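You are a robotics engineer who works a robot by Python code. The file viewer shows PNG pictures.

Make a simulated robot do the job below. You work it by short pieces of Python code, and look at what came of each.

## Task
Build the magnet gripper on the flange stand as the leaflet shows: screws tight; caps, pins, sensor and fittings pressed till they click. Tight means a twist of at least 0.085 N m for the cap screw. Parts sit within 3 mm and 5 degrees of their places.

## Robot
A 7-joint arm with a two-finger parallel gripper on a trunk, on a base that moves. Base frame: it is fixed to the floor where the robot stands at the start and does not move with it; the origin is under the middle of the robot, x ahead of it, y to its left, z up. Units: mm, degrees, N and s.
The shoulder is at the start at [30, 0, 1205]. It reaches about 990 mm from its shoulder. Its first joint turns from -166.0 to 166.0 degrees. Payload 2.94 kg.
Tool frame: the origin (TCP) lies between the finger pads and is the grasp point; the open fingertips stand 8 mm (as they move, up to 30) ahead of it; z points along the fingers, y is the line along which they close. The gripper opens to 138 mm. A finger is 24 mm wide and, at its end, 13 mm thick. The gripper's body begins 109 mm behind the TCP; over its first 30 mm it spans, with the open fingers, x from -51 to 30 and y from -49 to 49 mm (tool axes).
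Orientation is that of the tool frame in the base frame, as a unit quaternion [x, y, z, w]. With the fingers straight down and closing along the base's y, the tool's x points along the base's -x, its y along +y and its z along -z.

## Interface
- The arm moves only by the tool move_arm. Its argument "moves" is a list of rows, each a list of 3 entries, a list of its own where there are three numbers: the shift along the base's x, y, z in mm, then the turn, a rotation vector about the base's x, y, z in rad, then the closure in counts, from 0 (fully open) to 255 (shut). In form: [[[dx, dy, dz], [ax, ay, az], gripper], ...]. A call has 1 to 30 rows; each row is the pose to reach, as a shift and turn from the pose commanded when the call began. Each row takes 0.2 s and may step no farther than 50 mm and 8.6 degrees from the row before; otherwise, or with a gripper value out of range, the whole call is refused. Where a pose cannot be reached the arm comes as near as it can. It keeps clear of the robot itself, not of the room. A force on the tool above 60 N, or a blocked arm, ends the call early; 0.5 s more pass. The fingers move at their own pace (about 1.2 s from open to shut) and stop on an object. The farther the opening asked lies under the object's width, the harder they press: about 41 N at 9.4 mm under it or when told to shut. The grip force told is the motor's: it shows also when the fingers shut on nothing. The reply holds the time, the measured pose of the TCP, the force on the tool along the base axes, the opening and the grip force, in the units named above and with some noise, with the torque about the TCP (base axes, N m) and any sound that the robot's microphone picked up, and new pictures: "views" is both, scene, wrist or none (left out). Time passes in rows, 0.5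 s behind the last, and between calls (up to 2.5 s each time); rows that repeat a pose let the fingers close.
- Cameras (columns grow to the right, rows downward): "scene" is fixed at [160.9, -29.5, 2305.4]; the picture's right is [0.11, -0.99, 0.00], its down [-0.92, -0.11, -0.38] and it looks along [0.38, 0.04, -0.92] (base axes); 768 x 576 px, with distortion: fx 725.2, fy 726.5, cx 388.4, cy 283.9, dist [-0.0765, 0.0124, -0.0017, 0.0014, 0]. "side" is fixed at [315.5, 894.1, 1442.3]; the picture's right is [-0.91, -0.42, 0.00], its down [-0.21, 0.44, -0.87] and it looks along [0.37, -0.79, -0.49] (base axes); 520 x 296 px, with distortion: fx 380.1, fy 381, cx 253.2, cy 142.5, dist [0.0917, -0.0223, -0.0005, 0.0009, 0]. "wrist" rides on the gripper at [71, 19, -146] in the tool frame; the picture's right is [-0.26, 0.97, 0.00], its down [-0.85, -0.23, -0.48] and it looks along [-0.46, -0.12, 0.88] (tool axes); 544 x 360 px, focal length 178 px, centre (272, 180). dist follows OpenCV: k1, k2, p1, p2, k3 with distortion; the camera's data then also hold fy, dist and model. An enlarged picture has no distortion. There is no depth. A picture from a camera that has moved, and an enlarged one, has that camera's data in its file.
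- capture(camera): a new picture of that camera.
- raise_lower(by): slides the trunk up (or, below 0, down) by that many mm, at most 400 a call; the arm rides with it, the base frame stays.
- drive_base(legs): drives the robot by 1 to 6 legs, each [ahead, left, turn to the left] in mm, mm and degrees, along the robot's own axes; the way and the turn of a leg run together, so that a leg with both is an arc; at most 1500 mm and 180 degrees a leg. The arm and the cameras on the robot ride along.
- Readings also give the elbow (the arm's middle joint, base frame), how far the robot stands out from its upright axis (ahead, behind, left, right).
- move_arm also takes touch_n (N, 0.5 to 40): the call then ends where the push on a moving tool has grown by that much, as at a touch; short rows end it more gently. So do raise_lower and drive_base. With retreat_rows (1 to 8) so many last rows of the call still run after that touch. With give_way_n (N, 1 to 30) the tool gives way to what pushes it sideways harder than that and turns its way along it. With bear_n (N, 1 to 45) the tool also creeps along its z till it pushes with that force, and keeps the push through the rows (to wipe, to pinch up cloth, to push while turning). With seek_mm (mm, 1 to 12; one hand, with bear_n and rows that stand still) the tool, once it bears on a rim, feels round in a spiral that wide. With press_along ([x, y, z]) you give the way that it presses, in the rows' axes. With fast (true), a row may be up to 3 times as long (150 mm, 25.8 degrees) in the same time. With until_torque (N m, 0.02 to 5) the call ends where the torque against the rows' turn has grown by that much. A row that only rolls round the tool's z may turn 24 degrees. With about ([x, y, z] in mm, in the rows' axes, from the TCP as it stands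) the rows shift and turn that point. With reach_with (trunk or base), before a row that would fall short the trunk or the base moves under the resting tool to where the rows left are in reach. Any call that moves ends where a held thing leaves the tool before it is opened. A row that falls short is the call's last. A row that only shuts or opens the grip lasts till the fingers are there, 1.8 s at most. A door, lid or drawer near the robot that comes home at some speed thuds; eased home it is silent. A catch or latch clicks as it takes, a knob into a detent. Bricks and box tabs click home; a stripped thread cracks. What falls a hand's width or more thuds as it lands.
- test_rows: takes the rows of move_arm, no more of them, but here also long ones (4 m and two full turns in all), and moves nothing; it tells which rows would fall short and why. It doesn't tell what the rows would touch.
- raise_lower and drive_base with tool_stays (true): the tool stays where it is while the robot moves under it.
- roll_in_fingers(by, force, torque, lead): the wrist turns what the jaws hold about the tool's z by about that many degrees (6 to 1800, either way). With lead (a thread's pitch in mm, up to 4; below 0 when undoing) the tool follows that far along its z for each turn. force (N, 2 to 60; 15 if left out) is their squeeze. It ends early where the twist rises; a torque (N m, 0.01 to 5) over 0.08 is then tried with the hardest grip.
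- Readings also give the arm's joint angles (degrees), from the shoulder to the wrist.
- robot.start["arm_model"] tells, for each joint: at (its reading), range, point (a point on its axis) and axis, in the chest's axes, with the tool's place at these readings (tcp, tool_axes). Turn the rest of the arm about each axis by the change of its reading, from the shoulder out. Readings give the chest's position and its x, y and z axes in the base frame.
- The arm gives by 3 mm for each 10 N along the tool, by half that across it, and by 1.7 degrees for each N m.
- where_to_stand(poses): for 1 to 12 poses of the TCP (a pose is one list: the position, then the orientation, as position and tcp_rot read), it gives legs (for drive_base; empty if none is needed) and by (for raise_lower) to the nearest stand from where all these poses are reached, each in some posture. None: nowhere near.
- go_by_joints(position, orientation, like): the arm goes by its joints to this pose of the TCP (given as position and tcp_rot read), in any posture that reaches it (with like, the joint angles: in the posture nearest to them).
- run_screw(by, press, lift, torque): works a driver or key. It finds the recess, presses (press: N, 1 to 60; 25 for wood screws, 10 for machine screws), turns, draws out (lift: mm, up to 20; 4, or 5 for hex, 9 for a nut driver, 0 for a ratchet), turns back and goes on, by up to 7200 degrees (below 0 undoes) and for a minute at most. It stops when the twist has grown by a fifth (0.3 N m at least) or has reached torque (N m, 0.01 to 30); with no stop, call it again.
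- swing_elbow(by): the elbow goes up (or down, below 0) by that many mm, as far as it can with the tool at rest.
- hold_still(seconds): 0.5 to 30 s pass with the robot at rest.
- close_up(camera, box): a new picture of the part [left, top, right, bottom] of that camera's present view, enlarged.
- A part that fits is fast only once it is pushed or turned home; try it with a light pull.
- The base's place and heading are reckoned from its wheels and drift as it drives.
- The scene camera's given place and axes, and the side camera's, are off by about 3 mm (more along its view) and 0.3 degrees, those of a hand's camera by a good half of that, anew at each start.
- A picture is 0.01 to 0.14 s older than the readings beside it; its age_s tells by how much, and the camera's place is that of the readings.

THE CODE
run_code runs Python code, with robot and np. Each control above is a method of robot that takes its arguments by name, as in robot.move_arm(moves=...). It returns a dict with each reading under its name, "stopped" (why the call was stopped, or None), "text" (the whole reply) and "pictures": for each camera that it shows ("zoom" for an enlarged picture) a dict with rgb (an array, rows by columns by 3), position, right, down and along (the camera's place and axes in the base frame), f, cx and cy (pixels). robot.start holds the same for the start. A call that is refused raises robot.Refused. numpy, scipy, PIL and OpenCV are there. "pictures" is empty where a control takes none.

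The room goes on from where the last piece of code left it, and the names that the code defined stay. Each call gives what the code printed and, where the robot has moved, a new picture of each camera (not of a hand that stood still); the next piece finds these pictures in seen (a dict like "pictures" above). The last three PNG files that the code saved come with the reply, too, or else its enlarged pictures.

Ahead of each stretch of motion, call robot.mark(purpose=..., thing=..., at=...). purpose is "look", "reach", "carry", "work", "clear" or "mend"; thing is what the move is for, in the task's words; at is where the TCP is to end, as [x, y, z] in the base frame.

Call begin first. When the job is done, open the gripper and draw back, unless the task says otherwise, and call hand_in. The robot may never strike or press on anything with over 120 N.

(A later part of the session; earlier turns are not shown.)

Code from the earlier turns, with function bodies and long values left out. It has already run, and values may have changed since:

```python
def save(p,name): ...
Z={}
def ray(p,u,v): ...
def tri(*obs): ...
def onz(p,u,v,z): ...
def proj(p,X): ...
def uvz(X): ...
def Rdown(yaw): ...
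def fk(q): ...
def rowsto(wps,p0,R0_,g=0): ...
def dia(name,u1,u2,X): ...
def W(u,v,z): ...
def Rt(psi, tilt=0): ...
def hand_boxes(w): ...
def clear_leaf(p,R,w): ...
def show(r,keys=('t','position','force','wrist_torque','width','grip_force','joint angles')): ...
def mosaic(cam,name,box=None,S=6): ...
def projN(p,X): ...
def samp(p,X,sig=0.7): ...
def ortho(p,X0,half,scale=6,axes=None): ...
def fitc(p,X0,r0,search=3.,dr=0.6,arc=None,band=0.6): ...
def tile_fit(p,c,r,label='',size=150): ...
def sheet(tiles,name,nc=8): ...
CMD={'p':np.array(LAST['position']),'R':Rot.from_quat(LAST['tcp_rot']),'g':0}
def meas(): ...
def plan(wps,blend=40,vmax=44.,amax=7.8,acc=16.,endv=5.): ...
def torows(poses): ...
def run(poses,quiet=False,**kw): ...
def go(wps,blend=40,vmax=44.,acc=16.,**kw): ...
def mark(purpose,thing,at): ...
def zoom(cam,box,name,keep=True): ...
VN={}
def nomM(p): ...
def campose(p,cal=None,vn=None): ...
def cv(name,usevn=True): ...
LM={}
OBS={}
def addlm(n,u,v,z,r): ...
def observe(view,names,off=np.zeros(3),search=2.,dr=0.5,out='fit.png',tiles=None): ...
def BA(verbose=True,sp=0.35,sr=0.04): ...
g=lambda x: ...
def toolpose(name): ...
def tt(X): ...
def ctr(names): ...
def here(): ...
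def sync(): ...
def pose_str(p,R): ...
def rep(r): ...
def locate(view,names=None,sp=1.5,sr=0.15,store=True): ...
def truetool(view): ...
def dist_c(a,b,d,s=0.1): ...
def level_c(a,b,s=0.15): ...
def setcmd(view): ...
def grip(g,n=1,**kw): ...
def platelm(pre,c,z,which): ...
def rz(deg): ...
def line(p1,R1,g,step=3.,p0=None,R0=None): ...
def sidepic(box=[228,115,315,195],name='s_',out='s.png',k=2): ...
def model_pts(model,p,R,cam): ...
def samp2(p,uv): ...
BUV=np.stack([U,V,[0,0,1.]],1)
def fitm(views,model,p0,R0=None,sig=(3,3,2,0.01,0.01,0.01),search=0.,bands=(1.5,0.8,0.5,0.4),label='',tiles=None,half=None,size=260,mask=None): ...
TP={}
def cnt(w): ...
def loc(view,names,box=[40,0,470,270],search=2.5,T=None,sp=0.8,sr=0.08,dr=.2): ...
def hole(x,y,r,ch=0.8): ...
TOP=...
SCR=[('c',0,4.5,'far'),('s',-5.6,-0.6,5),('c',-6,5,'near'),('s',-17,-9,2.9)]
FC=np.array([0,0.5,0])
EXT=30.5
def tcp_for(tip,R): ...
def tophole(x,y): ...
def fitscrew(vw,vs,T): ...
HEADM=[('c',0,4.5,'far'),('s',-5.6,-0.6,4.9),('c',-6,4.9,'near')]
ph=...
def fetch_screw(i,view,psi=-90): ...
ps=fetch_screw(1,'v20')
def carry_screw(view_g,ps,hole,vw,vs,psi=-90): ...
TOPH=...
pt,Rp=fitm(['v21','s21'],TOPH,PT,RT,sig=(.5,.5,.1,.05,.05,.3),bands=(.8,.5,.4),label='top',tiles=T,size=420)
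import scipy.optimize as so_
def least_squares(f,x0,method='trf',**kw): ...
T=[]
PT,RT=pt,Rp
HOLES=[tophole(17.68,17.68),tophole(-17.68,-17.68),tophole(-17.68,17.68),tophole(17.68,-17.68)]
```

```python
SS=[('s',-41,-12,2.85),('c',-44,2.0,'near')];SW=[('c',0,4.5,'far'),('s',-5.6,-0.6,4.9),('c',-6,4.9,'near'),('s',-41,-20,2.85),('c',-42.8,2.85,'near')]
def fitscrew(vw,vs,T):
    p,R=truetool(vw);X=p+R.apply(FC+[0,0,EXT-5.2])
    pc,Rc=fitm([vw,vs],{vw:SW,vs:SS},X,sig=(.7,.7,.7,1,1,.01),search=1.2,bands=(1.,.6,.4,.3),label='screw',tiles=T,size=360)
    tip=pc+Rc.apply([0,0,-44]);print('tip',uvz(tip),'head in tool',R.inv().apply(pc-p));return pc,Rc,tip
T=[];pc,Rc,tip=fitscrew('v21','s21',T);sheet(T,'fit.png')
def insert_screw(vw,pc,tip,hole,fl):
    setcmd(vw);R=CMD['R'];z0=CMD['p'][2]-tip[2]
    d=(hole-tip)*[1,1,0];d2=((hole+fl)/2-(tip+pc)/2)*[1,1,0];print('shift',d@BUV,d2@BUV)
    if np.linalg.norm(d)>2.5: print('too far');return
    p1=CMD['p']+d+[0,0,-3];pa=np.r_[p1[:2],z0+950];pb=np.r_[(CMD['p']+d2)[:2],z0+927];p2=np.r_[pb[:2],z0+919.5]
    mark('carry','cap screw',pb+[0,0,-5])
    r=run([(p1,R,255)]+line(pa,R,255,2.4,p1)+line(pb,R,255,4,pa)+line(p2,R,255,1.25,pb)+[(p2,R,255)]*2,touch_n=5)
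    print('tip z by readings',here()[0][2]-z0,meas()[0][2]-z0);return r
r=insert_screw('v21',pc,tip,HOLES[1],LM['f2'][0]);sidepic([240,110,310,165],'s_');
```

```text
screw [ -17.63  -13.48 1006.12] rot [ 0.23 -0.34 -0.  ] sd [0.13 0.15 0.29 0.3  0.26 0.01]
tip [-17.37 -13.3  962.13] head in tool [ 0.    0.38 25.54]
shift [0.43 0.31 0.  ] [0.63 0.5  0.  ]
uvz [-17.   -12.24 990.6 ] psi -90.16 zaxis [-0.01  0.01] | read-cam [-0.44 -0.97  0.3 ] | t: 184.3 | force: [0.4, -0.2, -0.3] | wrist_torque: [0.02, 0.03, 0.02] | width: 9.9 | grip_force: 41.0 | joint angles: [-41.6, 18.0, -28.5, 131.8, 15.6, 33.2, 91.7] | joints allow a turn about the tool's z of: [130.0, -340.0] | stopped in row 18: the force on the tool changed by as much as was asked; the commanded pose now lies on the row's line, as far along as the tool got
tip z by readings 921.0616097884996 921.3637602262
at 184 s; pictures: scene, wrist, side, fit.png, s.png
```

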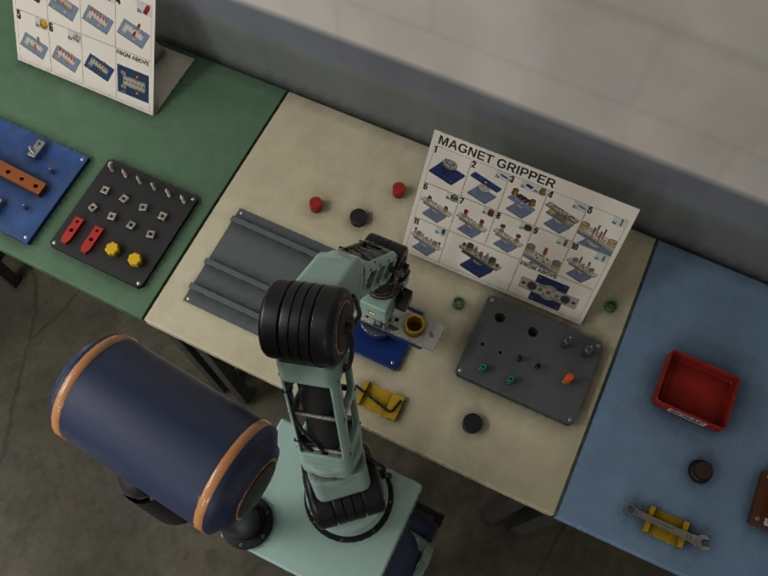

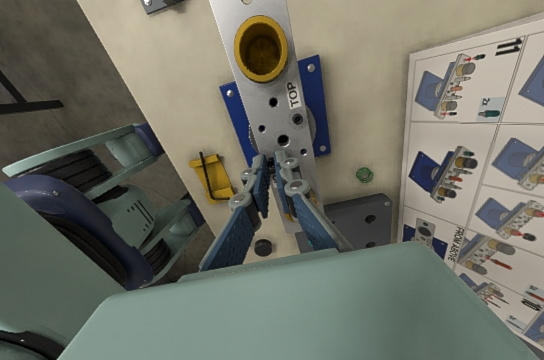

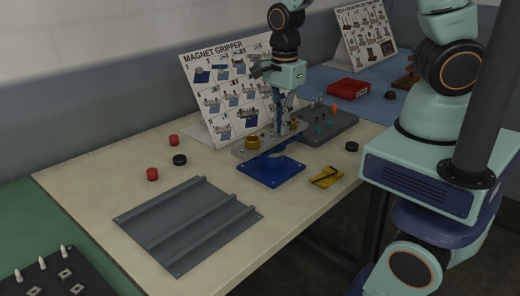

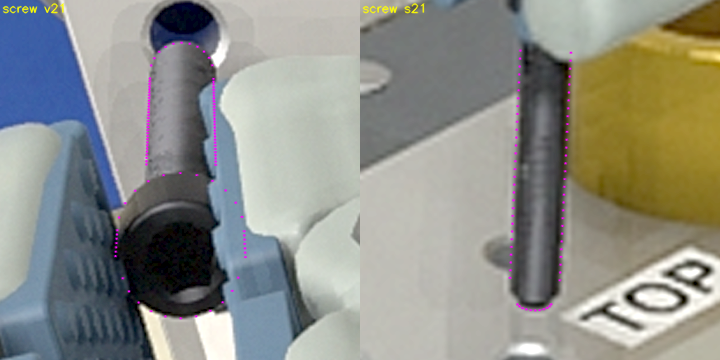

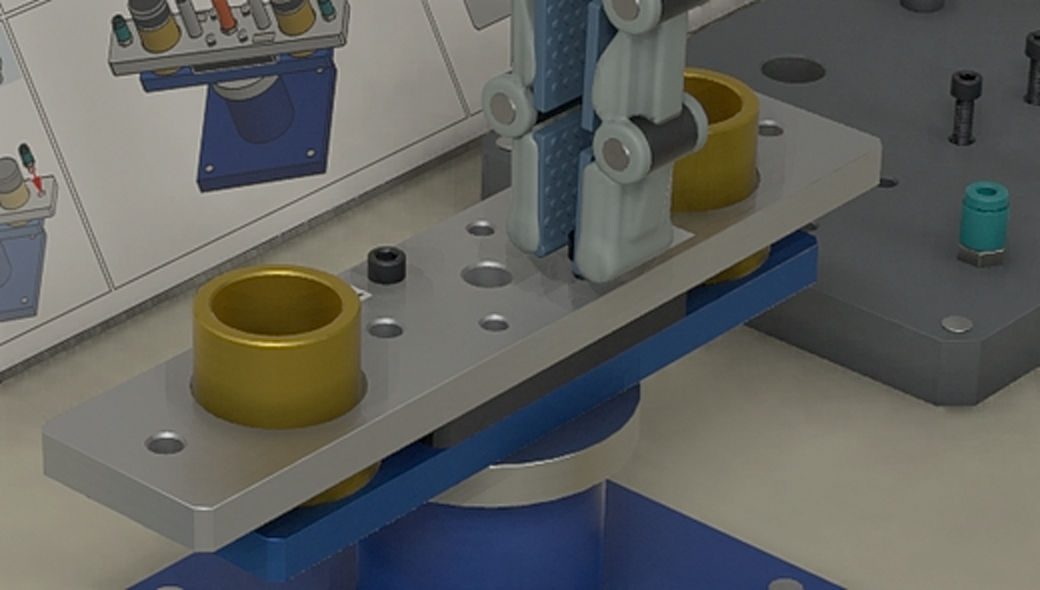

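```python
def roll(hole,vw,by=1800):
    mark('work','cap screw',np.r_[hole[:2],986.])
    r=robot.roll_in_fingers(by=by,force=15,torque=0.12,lead=1.0);rep(r);CMD['g']=cnt(r['width'])
    return r
def headcheck(hole,vw,z=961.):
    sidepic([240,115,300,160],'s'+vw)
    if vw not in Z: mosaic('wrist',vw,[150,20,400,230])
    T=[];observe(vw,['rA','rB','rC','rD'],tiles=T,search=2.5,dr=.1);sheet(T,'loc.png')
    for n in ['rA','rB','rC','rD']:
        if (vw,n) in OBS and (OBS[(vw,n)][3]>0.12 or abs(OBS[(vw,n)][2]-4.43)>.17): OBS.pop((vw,n))
    if any(v==vw for v,n in OBS): locate(vw,sp=.8,sr=.08)
    # refine the view on the top plate itself
    pt,Rp=fitm([vw],TOPH+[('c',21.4,20,'far',0,76),('c',21.4,15.5,'all',0,76),('c',21.4,20,'far',0,-76),('c',21.4,15.5,'all',0,-76)],PT,RT,sig=(1,1,1,.05,.05,.1),search=1.5,bands=(1,.6,.4),label='top')
    VN[vw]=VN.get(vw,np.zeros(6))+np.r_[PT-pt,0,0,0]
    p,R=truetool(vw);print('true',pose_str(p,R))
    T=[];ph,_=fitm([vw,'s'+vw],HEADM,np.r_[hole[:2],z],sig=(.25,.25,3,.01,.01,.01),bands=(1.5,.8,.5),label='head',tiles=T,size=330,half=12);sheet(T,'fit.png')
    print('tips z',p[2]-EXT,'off',(p+R.apply(FC+[0,0,EXT])-ph)@BUV);return ph
r=roll(HOLES[1],'v22');ph=headcheck(HOLES[1],'v22')
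```

```text
uvz [-17.04 -11.26 987.31] psi 159.04 zaxis [ 0.24 -0.2 ] | read-cam [-0.15 -1.13  0.49] | t: 246.7 | force: [0.1, -0.8, -0.2] | mean force: [-0.26, -0.18, -0.5] | wrist_torque: [0.01, 0.03, 0.03] | width: 15.6 | grip_force: 0.0 | joint angles: [-73.5, 35.0, -67.4, 132.1, 48.9, 44.2, 172.6] | fingers rolled: 1190.0 | strokes: 8
v22 vn [ 0.15 -0.66 -0.35 -0.04 -0.    0.06] med 0.07 []
top [  0.49   4.89 954.18] rot [0.03 0.08 0.38] sd [0.04 0.03 0.06 0.03 0.05 0.03]
true uvz [-16.57 -12.04 987.15] psi 159.10 zaxis [ 0.26 -0.24]
head [-16.85 -12.69 962.08] rot [ 0. -0.  0.] sd [0.13 0.13 0.24 0.01 0.01 0.01]
tips z 956.6481200049587 off [ 0.23  0.05 -5.43]
at 247 s; pictures: scene, wrist, side, s.png, loc.png, fit.png
```

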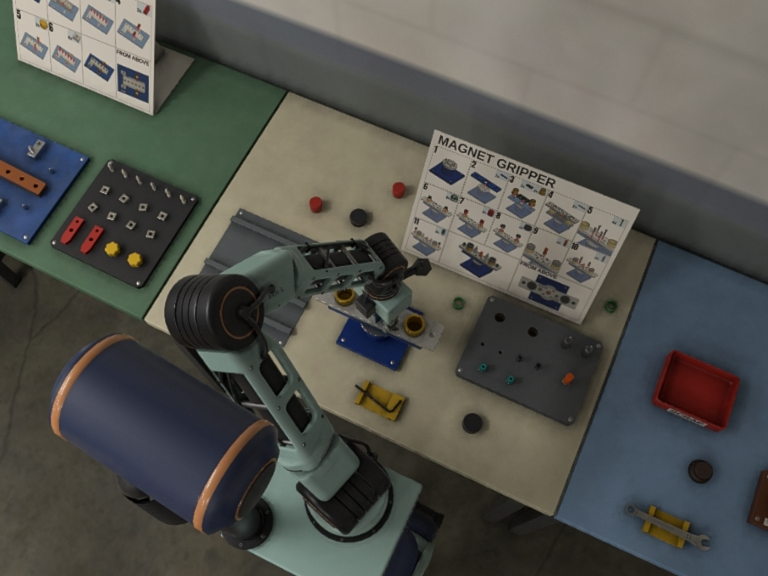

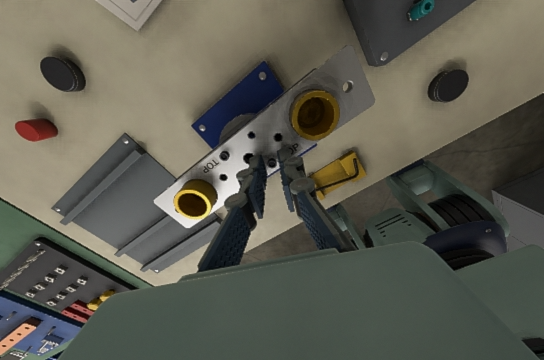

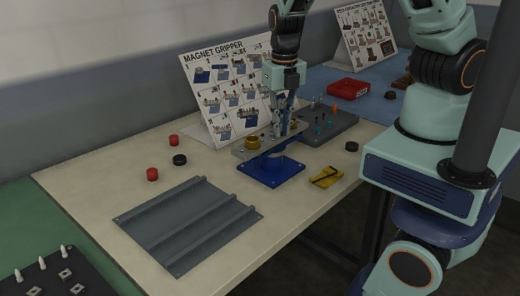

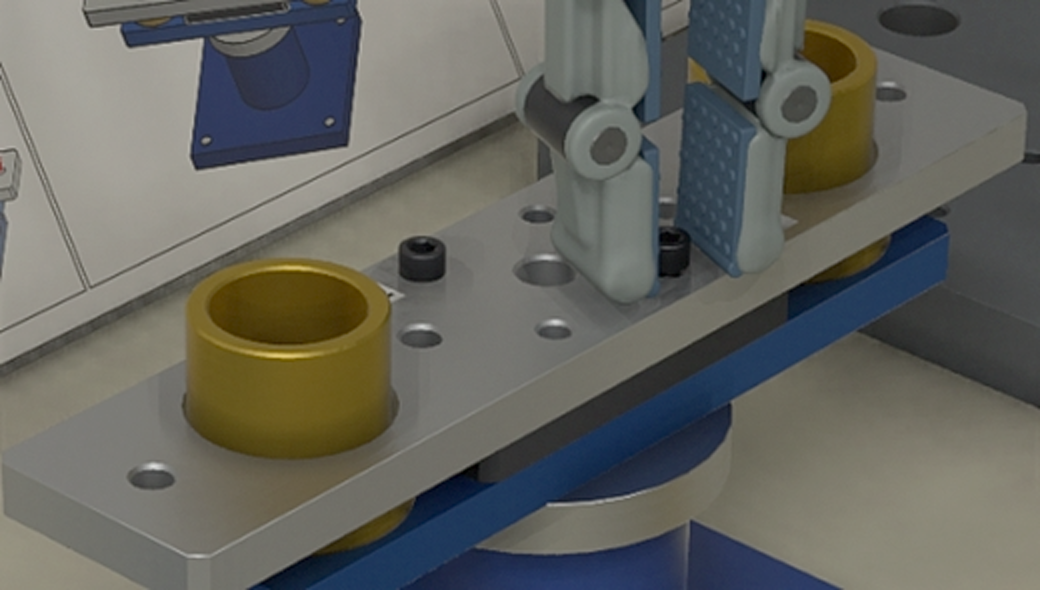

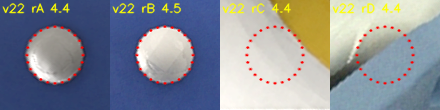

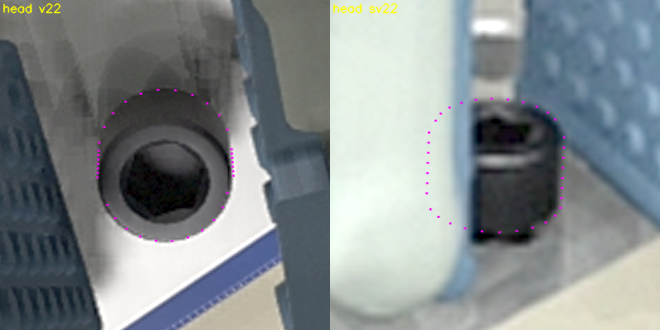

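```python
def roll(hole,vw,by=1800,lead=1.0):
    mark('work','cap screw',np.r_[hole[:2],986.])
    r=robot.roll_in_fingers(by=by,force=15,torque=0.12,lead=lead);rep(r);CMD['g']=cnt(r['width'])
    return r
r=roll(HOLES[1],'v23',by=1000,lead=0.55);ph=headcheck(HOLES[1],'v23',960.5)
```

```text
uvz [-17.17 -13.02 985.92] psi -68.63 zaxis [-0.3  -0.12] | read-cam [0.84 0.6  1.18] | t: 295.0 | force: [-0.4, 0.0, 0.0] | mean force: [0.07, 0.24, 0.05] | wrist_torque: [-0.01, 0.01, -0.01] | width: 15.6 | grip_force: 0.1 | joint angles: [-39.6, 18.7, -26.2, 131.6, 15.1, 32.7, 70.9] | fingers rolled: 610.0 | strokes: 6 | stopped: the twist at the wrist rose to the torque asked for
v23 vn [-0.03  0.23  0.43  0.01 -0.   -0.03] med 0.07 []
top [  0.3    4.84 954.43] rot [0.06 0.11 0.38] sd [0.03 0.03 0.08 0.04 0.05 0.03]
true uvz [-17.01 -12.81 986.32] psi -68.66 zaxis [-0.3  -0.11]
head [-16.73 -12.94 960.27] rot [ 0. -0. -0.] sd [0.11 0.14 0.24 0.01 0.01 0.01]
tips z 955.8168273751494 off [ 0.03  0.25 -4.46]
at 295 s; pictures: scene, wrist, side, s.png, loc.png, fit.png
```

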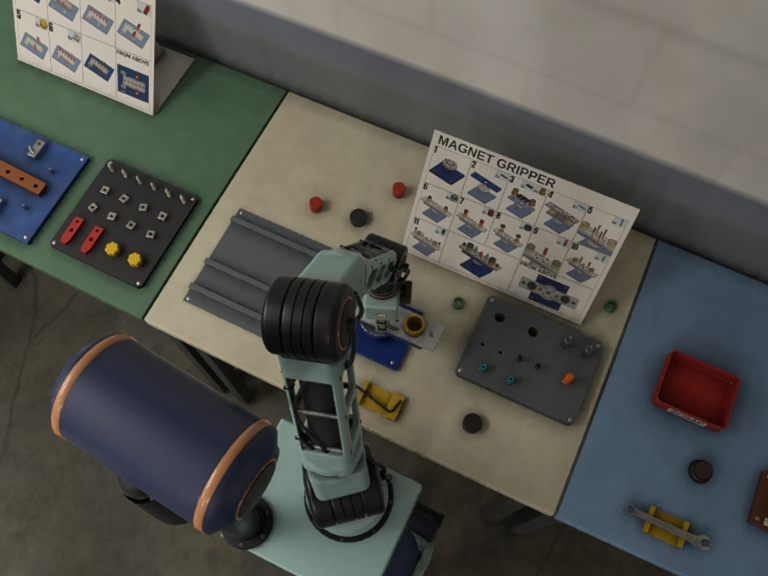

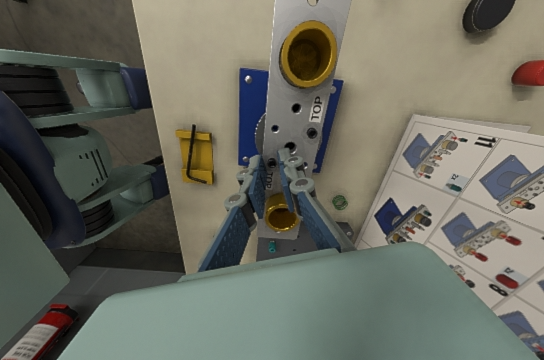

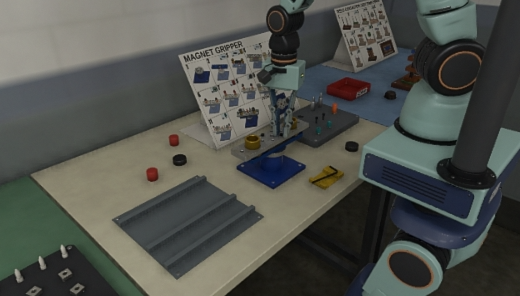

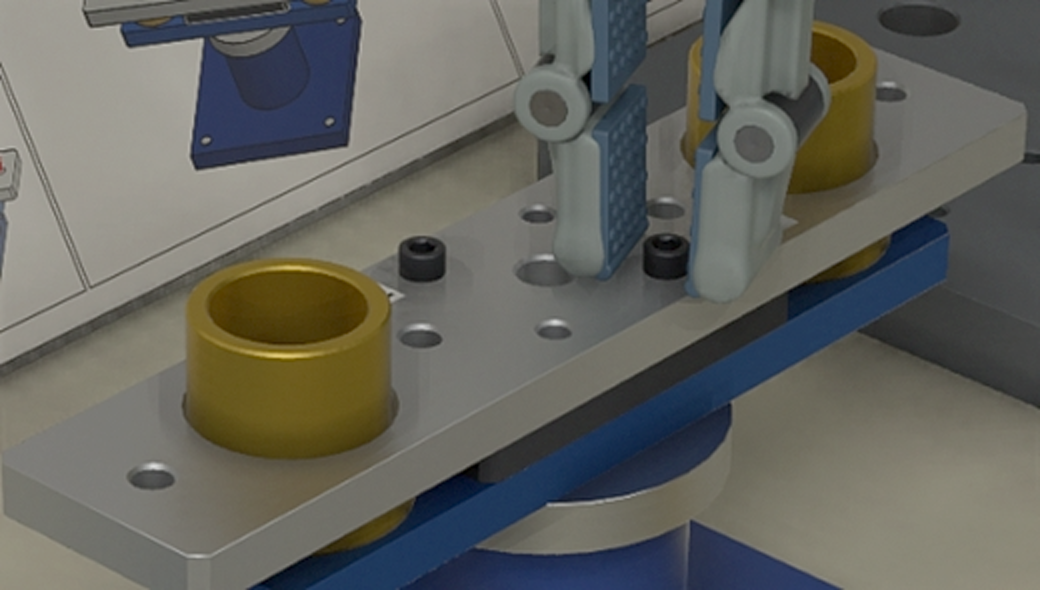

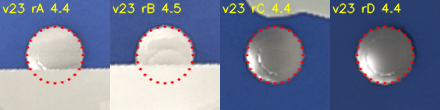

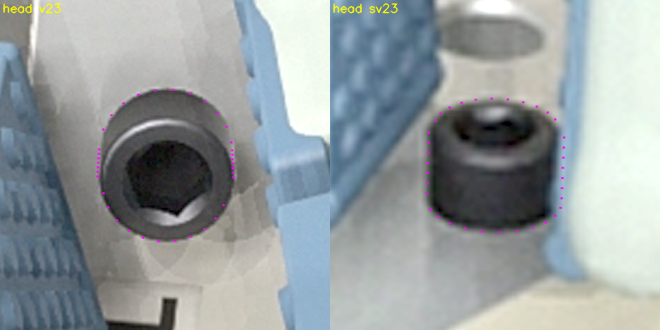

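```python
def refit_top(views):
    global PT,RT,HOLES
    pt,Rp=fitm(views,TOPH,PT,RT,sig=(.5,.5,.1,.05,.05,.3),bands=(.8,.5,.4),label='top')
    PT,RT=pt,Rp;HOLES=[tophole(17.68,17.68),tophole(-17.68,-17.68),tophole(-17.68,17.68),tophole(17.68,-17.68)]
    for n,h_ in zip(['T0','T2','T1','T3'],HOLES): LM[n]=[h_-[0,0,.8],3.3]
setcmd('v23');ps=fetch_screw(2,'v24')
if np.linalg.norm((ps-truetool('v24')[0])[:2])<2.5:
    carry_screw('v24',ps,HOLES[2],'v25','s25')
    T=[];pc,Rc,tip=fitscrew('v25','s25',T);sheet(T,'fit.png');refit_top(['v25','s25']);print(uvz(HOLES[2]),uvz(LM['f1'][0]))
```

```text
uvz [  54.35 -286.14  917.55] psi -89.88 zaxis [-0.09 -0.17] | read-cam [2.12 0.29 0.85] | t: 298.1 | force: [-1.1, 0.4, 0.3] | wrist_torque: [-0.01, -0.01, -0.01] | width: 19.6 | grip_force: 0.0 | joint angles: [1.5, 39.3, -27.1, 114.2, 31.1, 33.7, 40.6] | joints allow a turn about the tool's z of: [160.0, -290.0]
v24 vn [ 0.29  0.39  0.15  0.08 -0.05 -0.04] med 0.07 []
true uvz [  54.52 -285.42  917.57] psi -89.92 zaxis [-0.06 -0.08] | cmd uvz [  55.8  -285.14  917.2 ] psi -90.00 zaxis [0. 0.]
scr [  56.32 -285.01  891.7 ] rot [-0. -0. -0.] sd [0.11 0.11 0.05 0.01 0.01 0.01]
width 10.1 40.7
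uvz [ -15.84   23.89 1030.4 ] psi -89.99 zaxis [-0.06  0.1 ] | read-cam [-0.54  0.12  0.5 ] | t: 302.2 | force: [0.0, -0.3, 0.1] | wrist_torque: [0.0, 0.02, 0.0] | width: 10.1 | grip_force: 41.4 | joint angles: [-48.9, 14.0, -30.3, 127.8, 10.6, 40.7, 101.8] | joints allow a turn about the tool's z of: [120.0, -290.0]
v25 vn [-0.75 -0.19  0.5  -0.02  0.03  0.01] med 0.09 [('rC', 2.0)]
true uvz [ -16.54   23.38 1030.96] psi -89.98 zaxis [-0.09  0.06] | cmd uvz [ -17.7    22.38 1031.95] psi -90.00 zaxis [0. 0.]
screw [ -16.     23.29 1005.79] rot [ 0.33  0.95 -0.  ] sd [0.12 0.15 0.28 0.25 0.24 0.01]
tip [-16.73  23.55 961.79] head in tool [-0.12  0.57 25.17]
top [  0.4    4.58 954.35] rot [0.05 0.07 0.42] sd [0.03 0.04 0.06 0.04 0.05 0.03]
[-17.41  22.13 954.39] [-16.93  22.61 921.69]
at 302 s; pictures: scene, wrist, side, s.png, loc.png, fit.png
```

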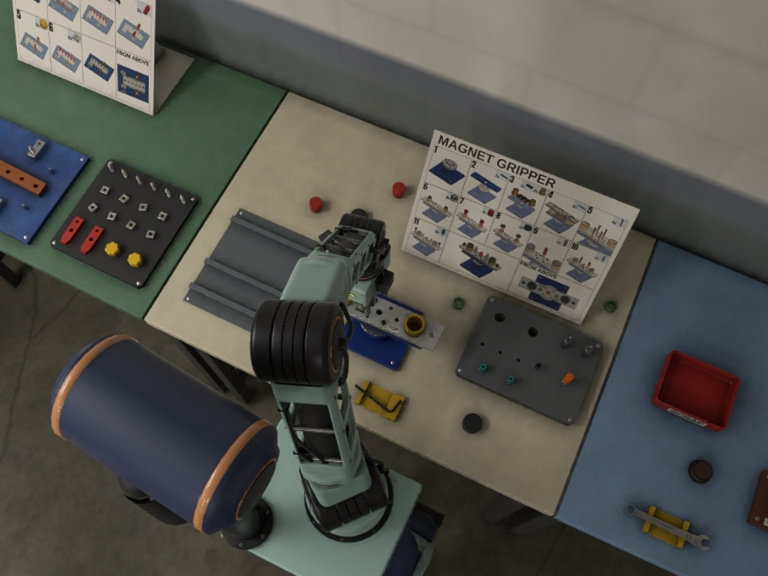

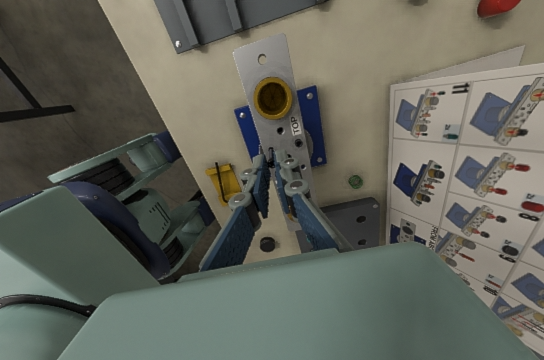

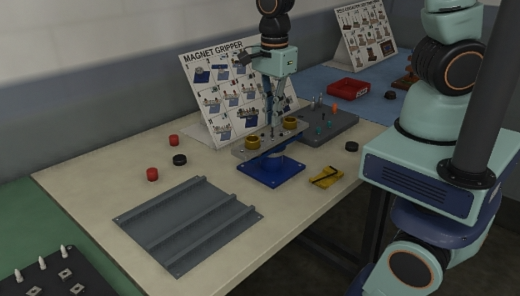

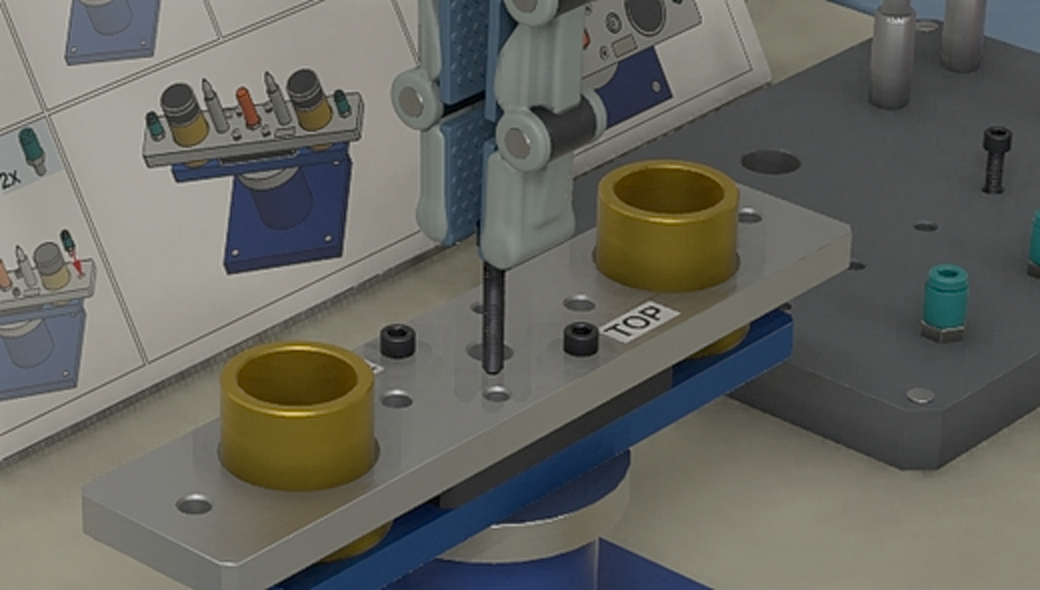

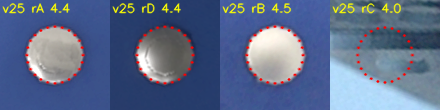

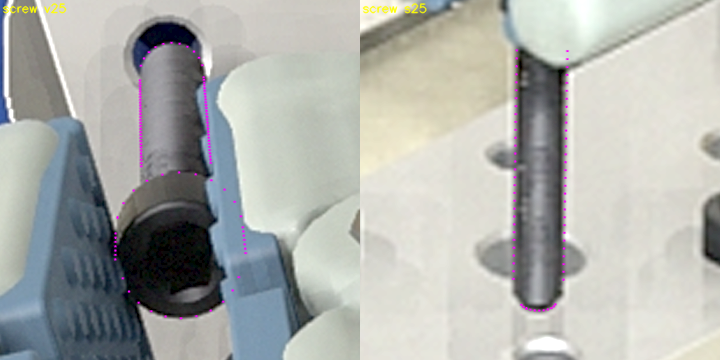

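```python
OBS.pop(('v25','rC'),None)
r=insert_screw('v25',pc,tip,HOLES[2],LM['f1'][0])
zt=(here()[0][2]+meas()[0][2])/2-(truetool('v25')[0][2]-tip[2])
if zt<923.5:
    r=roll(HOLES[2],'v26',lead=0.9);ph=headcheck(HOLES[2],'v26',962)
```

```text
shift [-0.68 -1.41  0.  ] [-0.8  -1.05  0.  ]
uvz [-17.2   23.87 992.12] psi -89.98 zaxis [-0.03 -0.01] | read-cam [-0.27 -1.28 -0.22] | t: 306.1 | force: [-1.0, 1.2, -0.5] | wrist_torque: [-0.02, 0.01, -0.04] | width: 10.1 | grip_force: 40.8 | joint angles: [-46.0, 19.3, -27.5, 129.6, 15.6, 34.2, 97.2] | joints allow a turn about the tool's z of: [120.0, -340.0] | stopped in row 17: the force on the tool changed by as much as was asked; the commanded pose now lies on the row's line, as far along as the tool got
tip z by readings 922.9569100796226 922.7352227461093
uvz [-15.32  22.78 986.87] psi 168.78 zaxis [0.34 0.44] | read-cam [-1.56 -0.1   0.73] | t: 368.8 | force: [-0.9, -0.1, 0.3] | mean force: [-0.06, -0.2, 0.21] | wrist_torque: [0.01, 0.0, 0.01] | width: 15.8 | grip_force: 0.0 | joint angles: [-73.6, 31.7, -61.4, 130.2, 44.3, 42.1, 172.3] | fingers rolled: 1180.0 | strokes: 8
v26 vn [-0.97  0.59  0.38  0.03  0.05  0.02] med 0.02 [('rC', 2.2)]
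top [  0.44   4.85 954.06] rot [0.02 0.07 0.41] sd [0.04 0.03 0.06 0.04 0.05 0.03]
true uvz [-16.62  22.77 987.62] psi 168.80 zaxis [0.29 0.45]
head [-17.22  22.52 961.99] rot [ 0. -0.  0.] sd [0.15 0.13 0.29 0.01 0.01 0.01]
tips z 957.1175705813466 off [ 0.65  0.   -4.87]
at 369 s; pictures: scene, wrist, side, s.png, loc.png, fit.png
```

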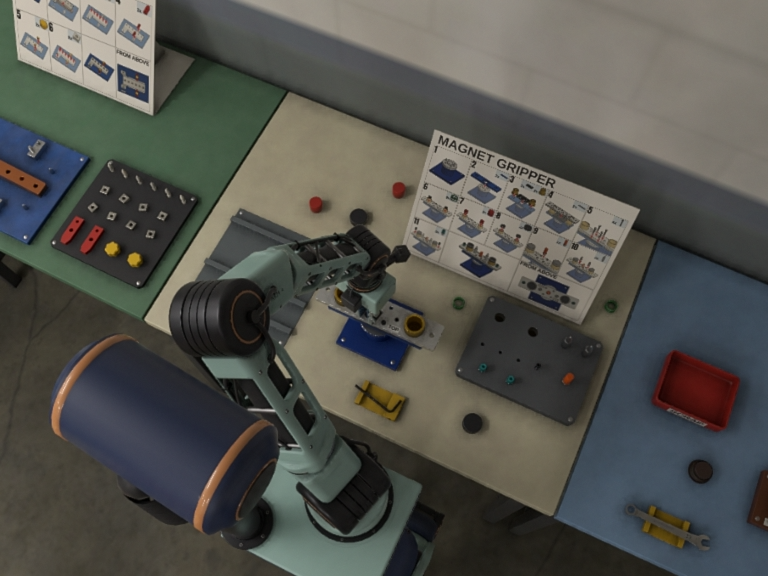

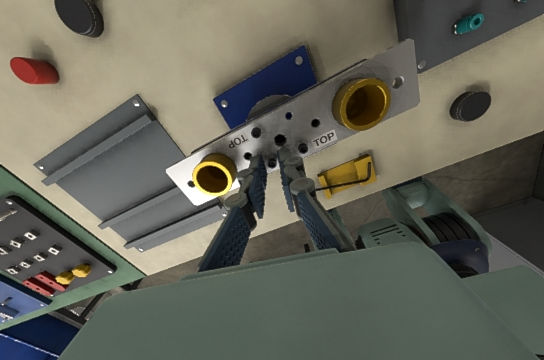

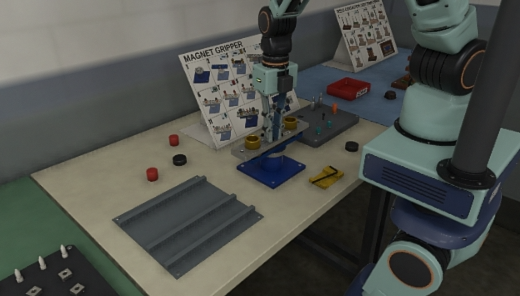

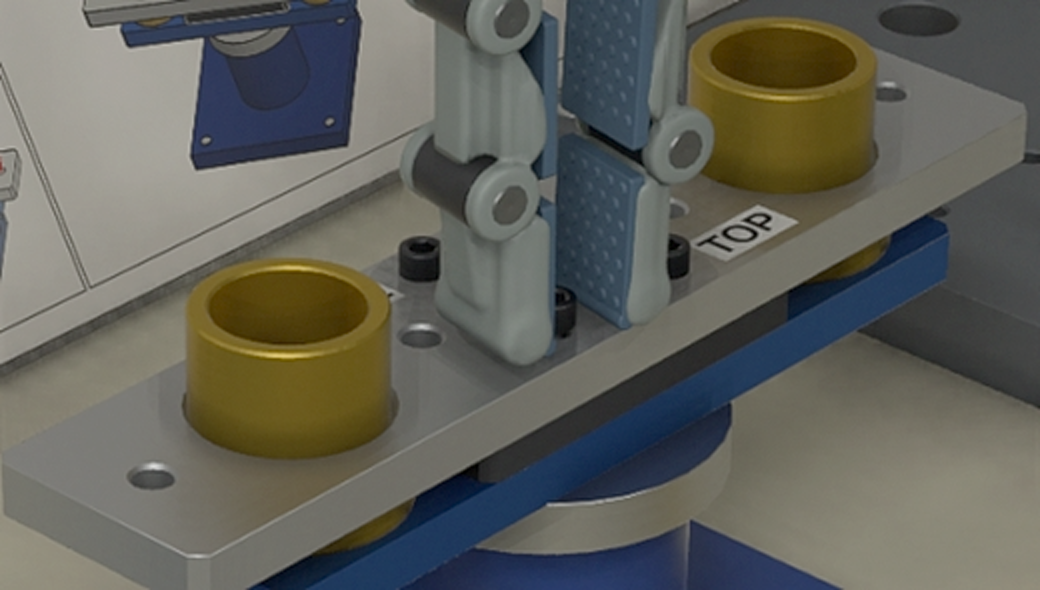

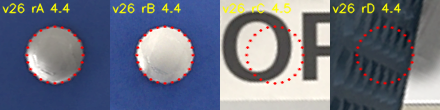

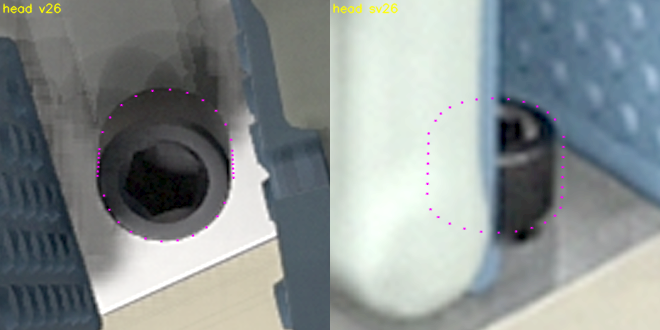

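```python
OBS.pop(('v26','rC'),None)
r=roll(HOLES[2],'v27',by=1000,lead=0.7);ph=headcheck(HOLES[2],'v27',960.5)
```

```text
uvz [-18.07  22.65 986.69] psi -79.31 zaxis [-0.69  0.23] | read-cam [0.9  0.57 0.81] | t: 418.1 | force: [-0.1, -0.7, 0.1] | mean force: [0.03, 0.07, -0.18] | wrist_torque: [0.0, 0.02, -0.04] | width: 15.8 | grip_force: 0.1 | joint angles: [-47.9, 20.7, -30.2, 129.3, 19.0, 34.6, 83.2] | fingers rolled: 646.0 | strokes: 6 | stopped: the twist at the wrist rose to the torque asked for
v27 vn [ 0.72 -0.29  0.16 -0.01 -0.04  0.01] med 0.08 [('rC', 1.7)]
top [  0.38   4.79 954.06] rot [0.03 0.09 0.42] sd [0.03 0.03 0.1  0.04 0.05 0.03]
true uvz [-17.14  22.4  987.14] psi -79.29 zaxis [-0.64  0.24]
head [-17.11  22.2  960.27] rot [ 0. -0. -0.] sd [0.12 0.16 0.27 0.01 0.01 0.01]
tips z 956.6357844662849 off [ 0.12  0.42 -3.64]
at 418 s; pictures: scene, wrist, side, s.png, loc.png, fit.png
```

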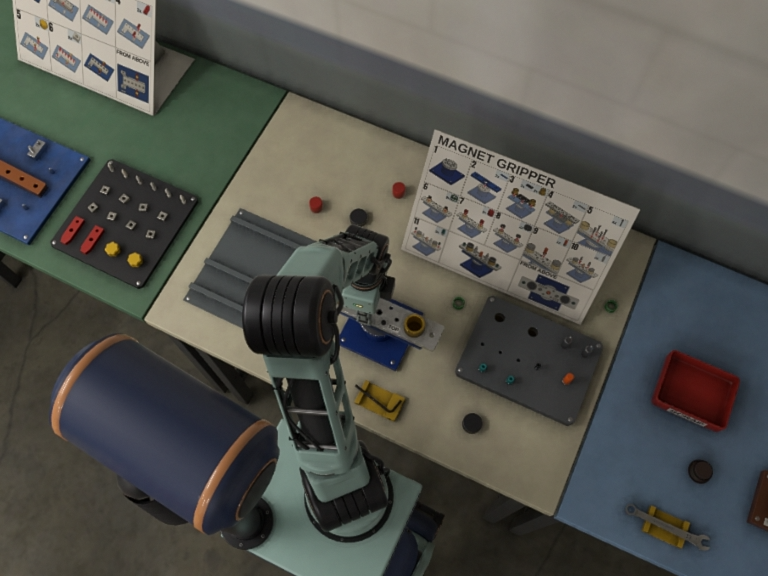

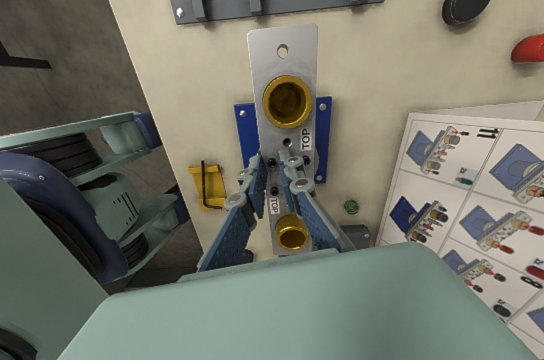

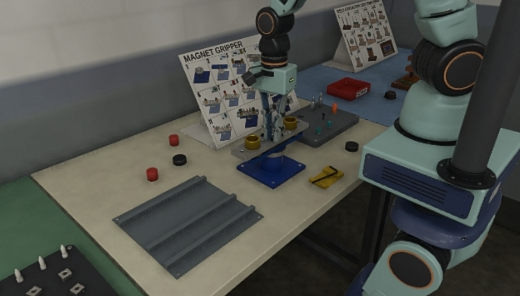

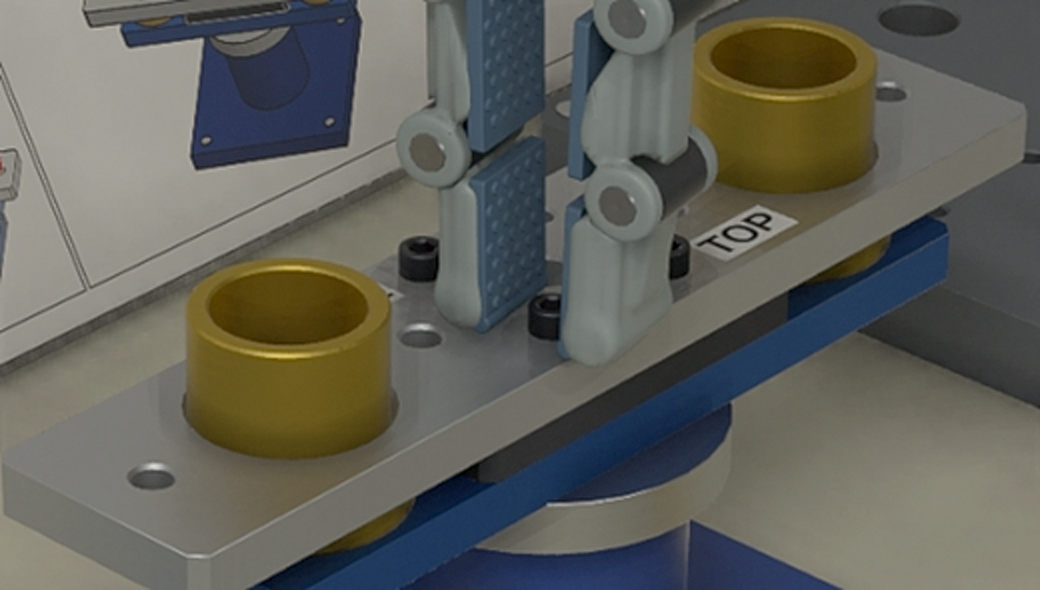

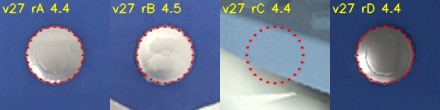

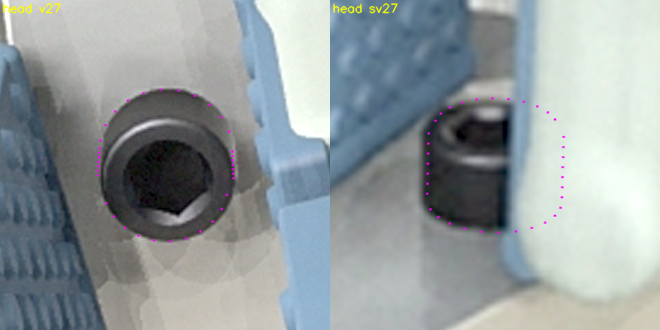

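```python
OBS.pop(('v27','rC'),None)
setcmd('v27');ps=fetch_screw(3,'v28')
if np.linalg.norm((ps-truetool('v28')[0])[:2])<2.5:
    carry_screw('v28',ps,HOLES[3],'v29','s29')
    T=[];pc,Rc,tip=fitscrew('v29','s29',T);sheet(T,'fit.png');refit_top(['v29','s29']);print(uvz(HOLES[3]),uvz(LM['f3'][0]))
```

```text
uvz [  56.36 -325.37  917.32] psi -89.67 zaxis [-0.1  -0.07] | read-cam [-0.47  0.88 -0.62] | t: 421.3 | force: [0.4, -0.3, -0.5] | wrist_torque: [0.01, 0.01, -0.01] | width: 19.8 | grip_force: 0.1 | joint angles: [4.2, 42.0, -30.2, 110.5, 34.0, 36.7, 34.2] | joints allow a turn about the tool's z of: [160.0, -280.0]
drop tC 0.17; v28 vn [-0.53 -0.06  0.14  0.    0.02  0.01] med 0.01 []
true uvz [  55.84 -325.62  917.48] psi -89.66 zaxis [-0.12 -0.08] | cmd uvz [  55.8  -325.16  917.2 ] psi -90.00 zaxis [0. 0.]
scr [  56.61 -325.45  891.7 ] rot [-0. -0. -0.] sd [0.11 0.11 0.05 0.01 0.01 0.01]
width 9.9 41.1
uvz [  18.25  -11.28 1032.41] psi -90.18 zaxis [-0.04 -0.16] | read-cam [ 0.09  1.58 -0.01] | t: 425.5 | force: [-0.9, -0.7, -0.9] | wrist_torque: [-0.02, -0.01, -0.02] | width: 9.9 | grip_force: 40.7 | joint angles: [-45.9, 17.8, -35.5, 123.8, 15.0, 42.6, 91.3] | joints allow a turn about the tool's z of: [120.0, -330.0]
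v29 vn [-0.63 -0.12 -1.18  0.02  0.02  0.  ] med 0.08 []
true uvz [  17.63  -11.55 1031.21] psi -90.18 zaxis [-0.07 -0.14] | cmd uvz [  17.71  -12.97 1031.82] psi -90.00 zaxis [0. 0.]
screw [  18.12  -11.21 1006.02] rot [ 0.17 -0.48 -0.  ] sd [0.13 0.15 0.29 0.25 0.26 0.01]
tip [ 18.49 -11.08 962.02] head in tool [ 0.4   0.51 25.19]
top [  0.4    4.82 954.37] rot [0.03 0.07 0.37] sd [0.04 0.04 0.05 0.03 0.05 0.03]
[ 18.19 -12.75 954.34] [ 18.66 -12.82 921.45]
at 426 s; pictures: scene, wrist, side, s.png, loc.png, fit.png
```

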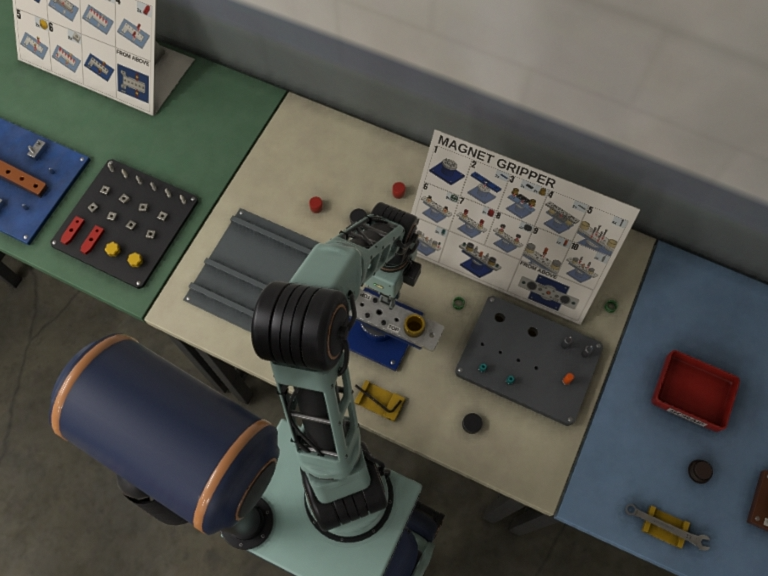

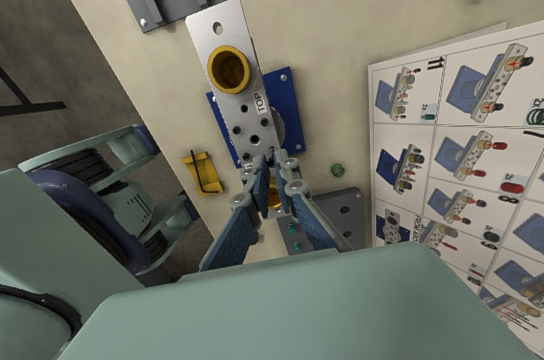

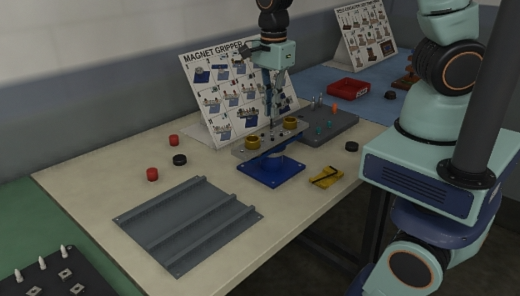

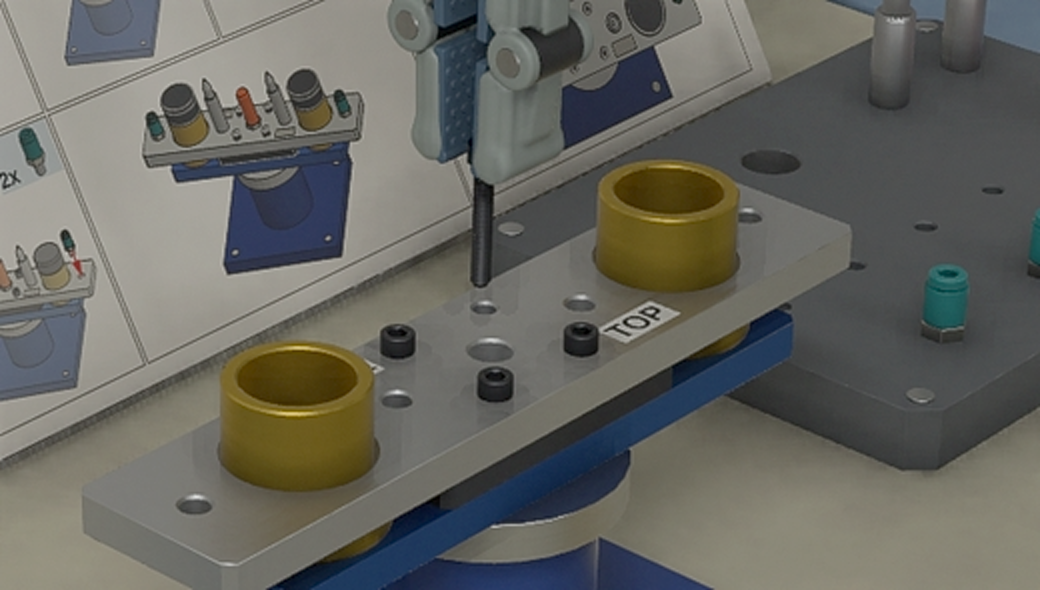

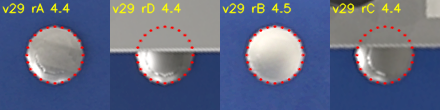

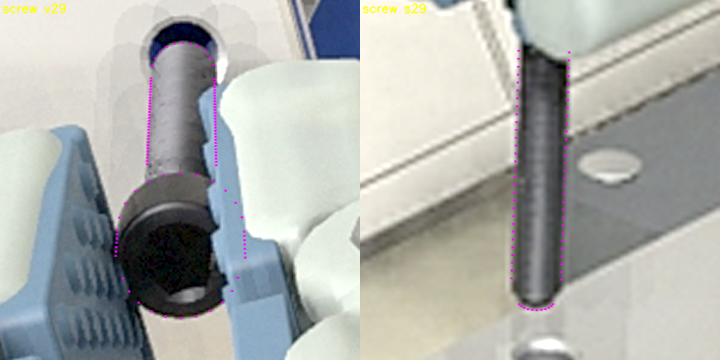

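```python
r=insert_screw('v29',pc,tip,HOLES[3],LM['f3'][0])
zt=(here()[0][2]+meas()[0][2])/2-(truetool('v29')[0][2]-tip[2])
if zt<924.5:
    r=roll(HOLES[3],'v30',lead=0.9);ph=headcheck(HOLES[3],'v30',962)
```

```text
shift [-0.3  -1.66  0.  ] [ 0.12 -1.63  0.  ]
uvz [ 19.38 -13.66 990.57] psi -90.23 zaxis [-0.03 -0.13] | read-cam [ 0.13 -0.39  0.13] | t: 429.6 | force: [1.6, -0.5, 0.8] | wrist_torque: [-0.02, -0.03, 0.01] | width: 9.9 | grip_force: 40.4 | joint angles: [-42.3, 22.9, -32.1, 125.4, 20.1, 36.7, 86.6] | joints allow a turn about the tool's z of: [120.0, -330.0] | stopped in row 18: the force on the tool changed by as much as was asked; the commanded pose now lies on the row's line, as far along as the tool got
tip z by readings 921.384424970142 921.5119303986679
uvz [ 18.24 -12.67 988.08] psi 169.24 zaxis [0.1 0. ] | read-cam [-1.09  0.56 -0.58] | t: 493.1 | force: [-0.3, 0.4, -0.6] | mean force: [0.03, -0.12, -0.08] | wrist_torque: [0.02, 0.01, 0.01] | width: 15.5 | grip_force: 0.0 | joint angles: [-58.7, 30.0, -52.1, 125.8, 37.2, 40.8, 172.2] | fingers rolled: 1180.0 | strokes: 8
v30 vn [ 0.45  0.38 -0.38  0.01 -0.02 -0.01] med 0.02 []
top [  0.41   4.88 954.27] rot [0.   0.07 0.44] sd [0.05 0.03 0.06 0.03 0.05 0.03]
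true uvz [ 18.59 -12.18 987.79] psi 169.24 zaxis [0.12 0.02]
head [ 18.4  -12.56 962.05] rot [ 0. -0.  0.] sd [0.15 0.11 0.28 0.01 0.01 0.01]
tips z 957.2901615240738 off [ 0.16 -0.1  -4.76]
at 493 s; pictures: scene, wrist, side, s.png, loc.png, fit.png
```

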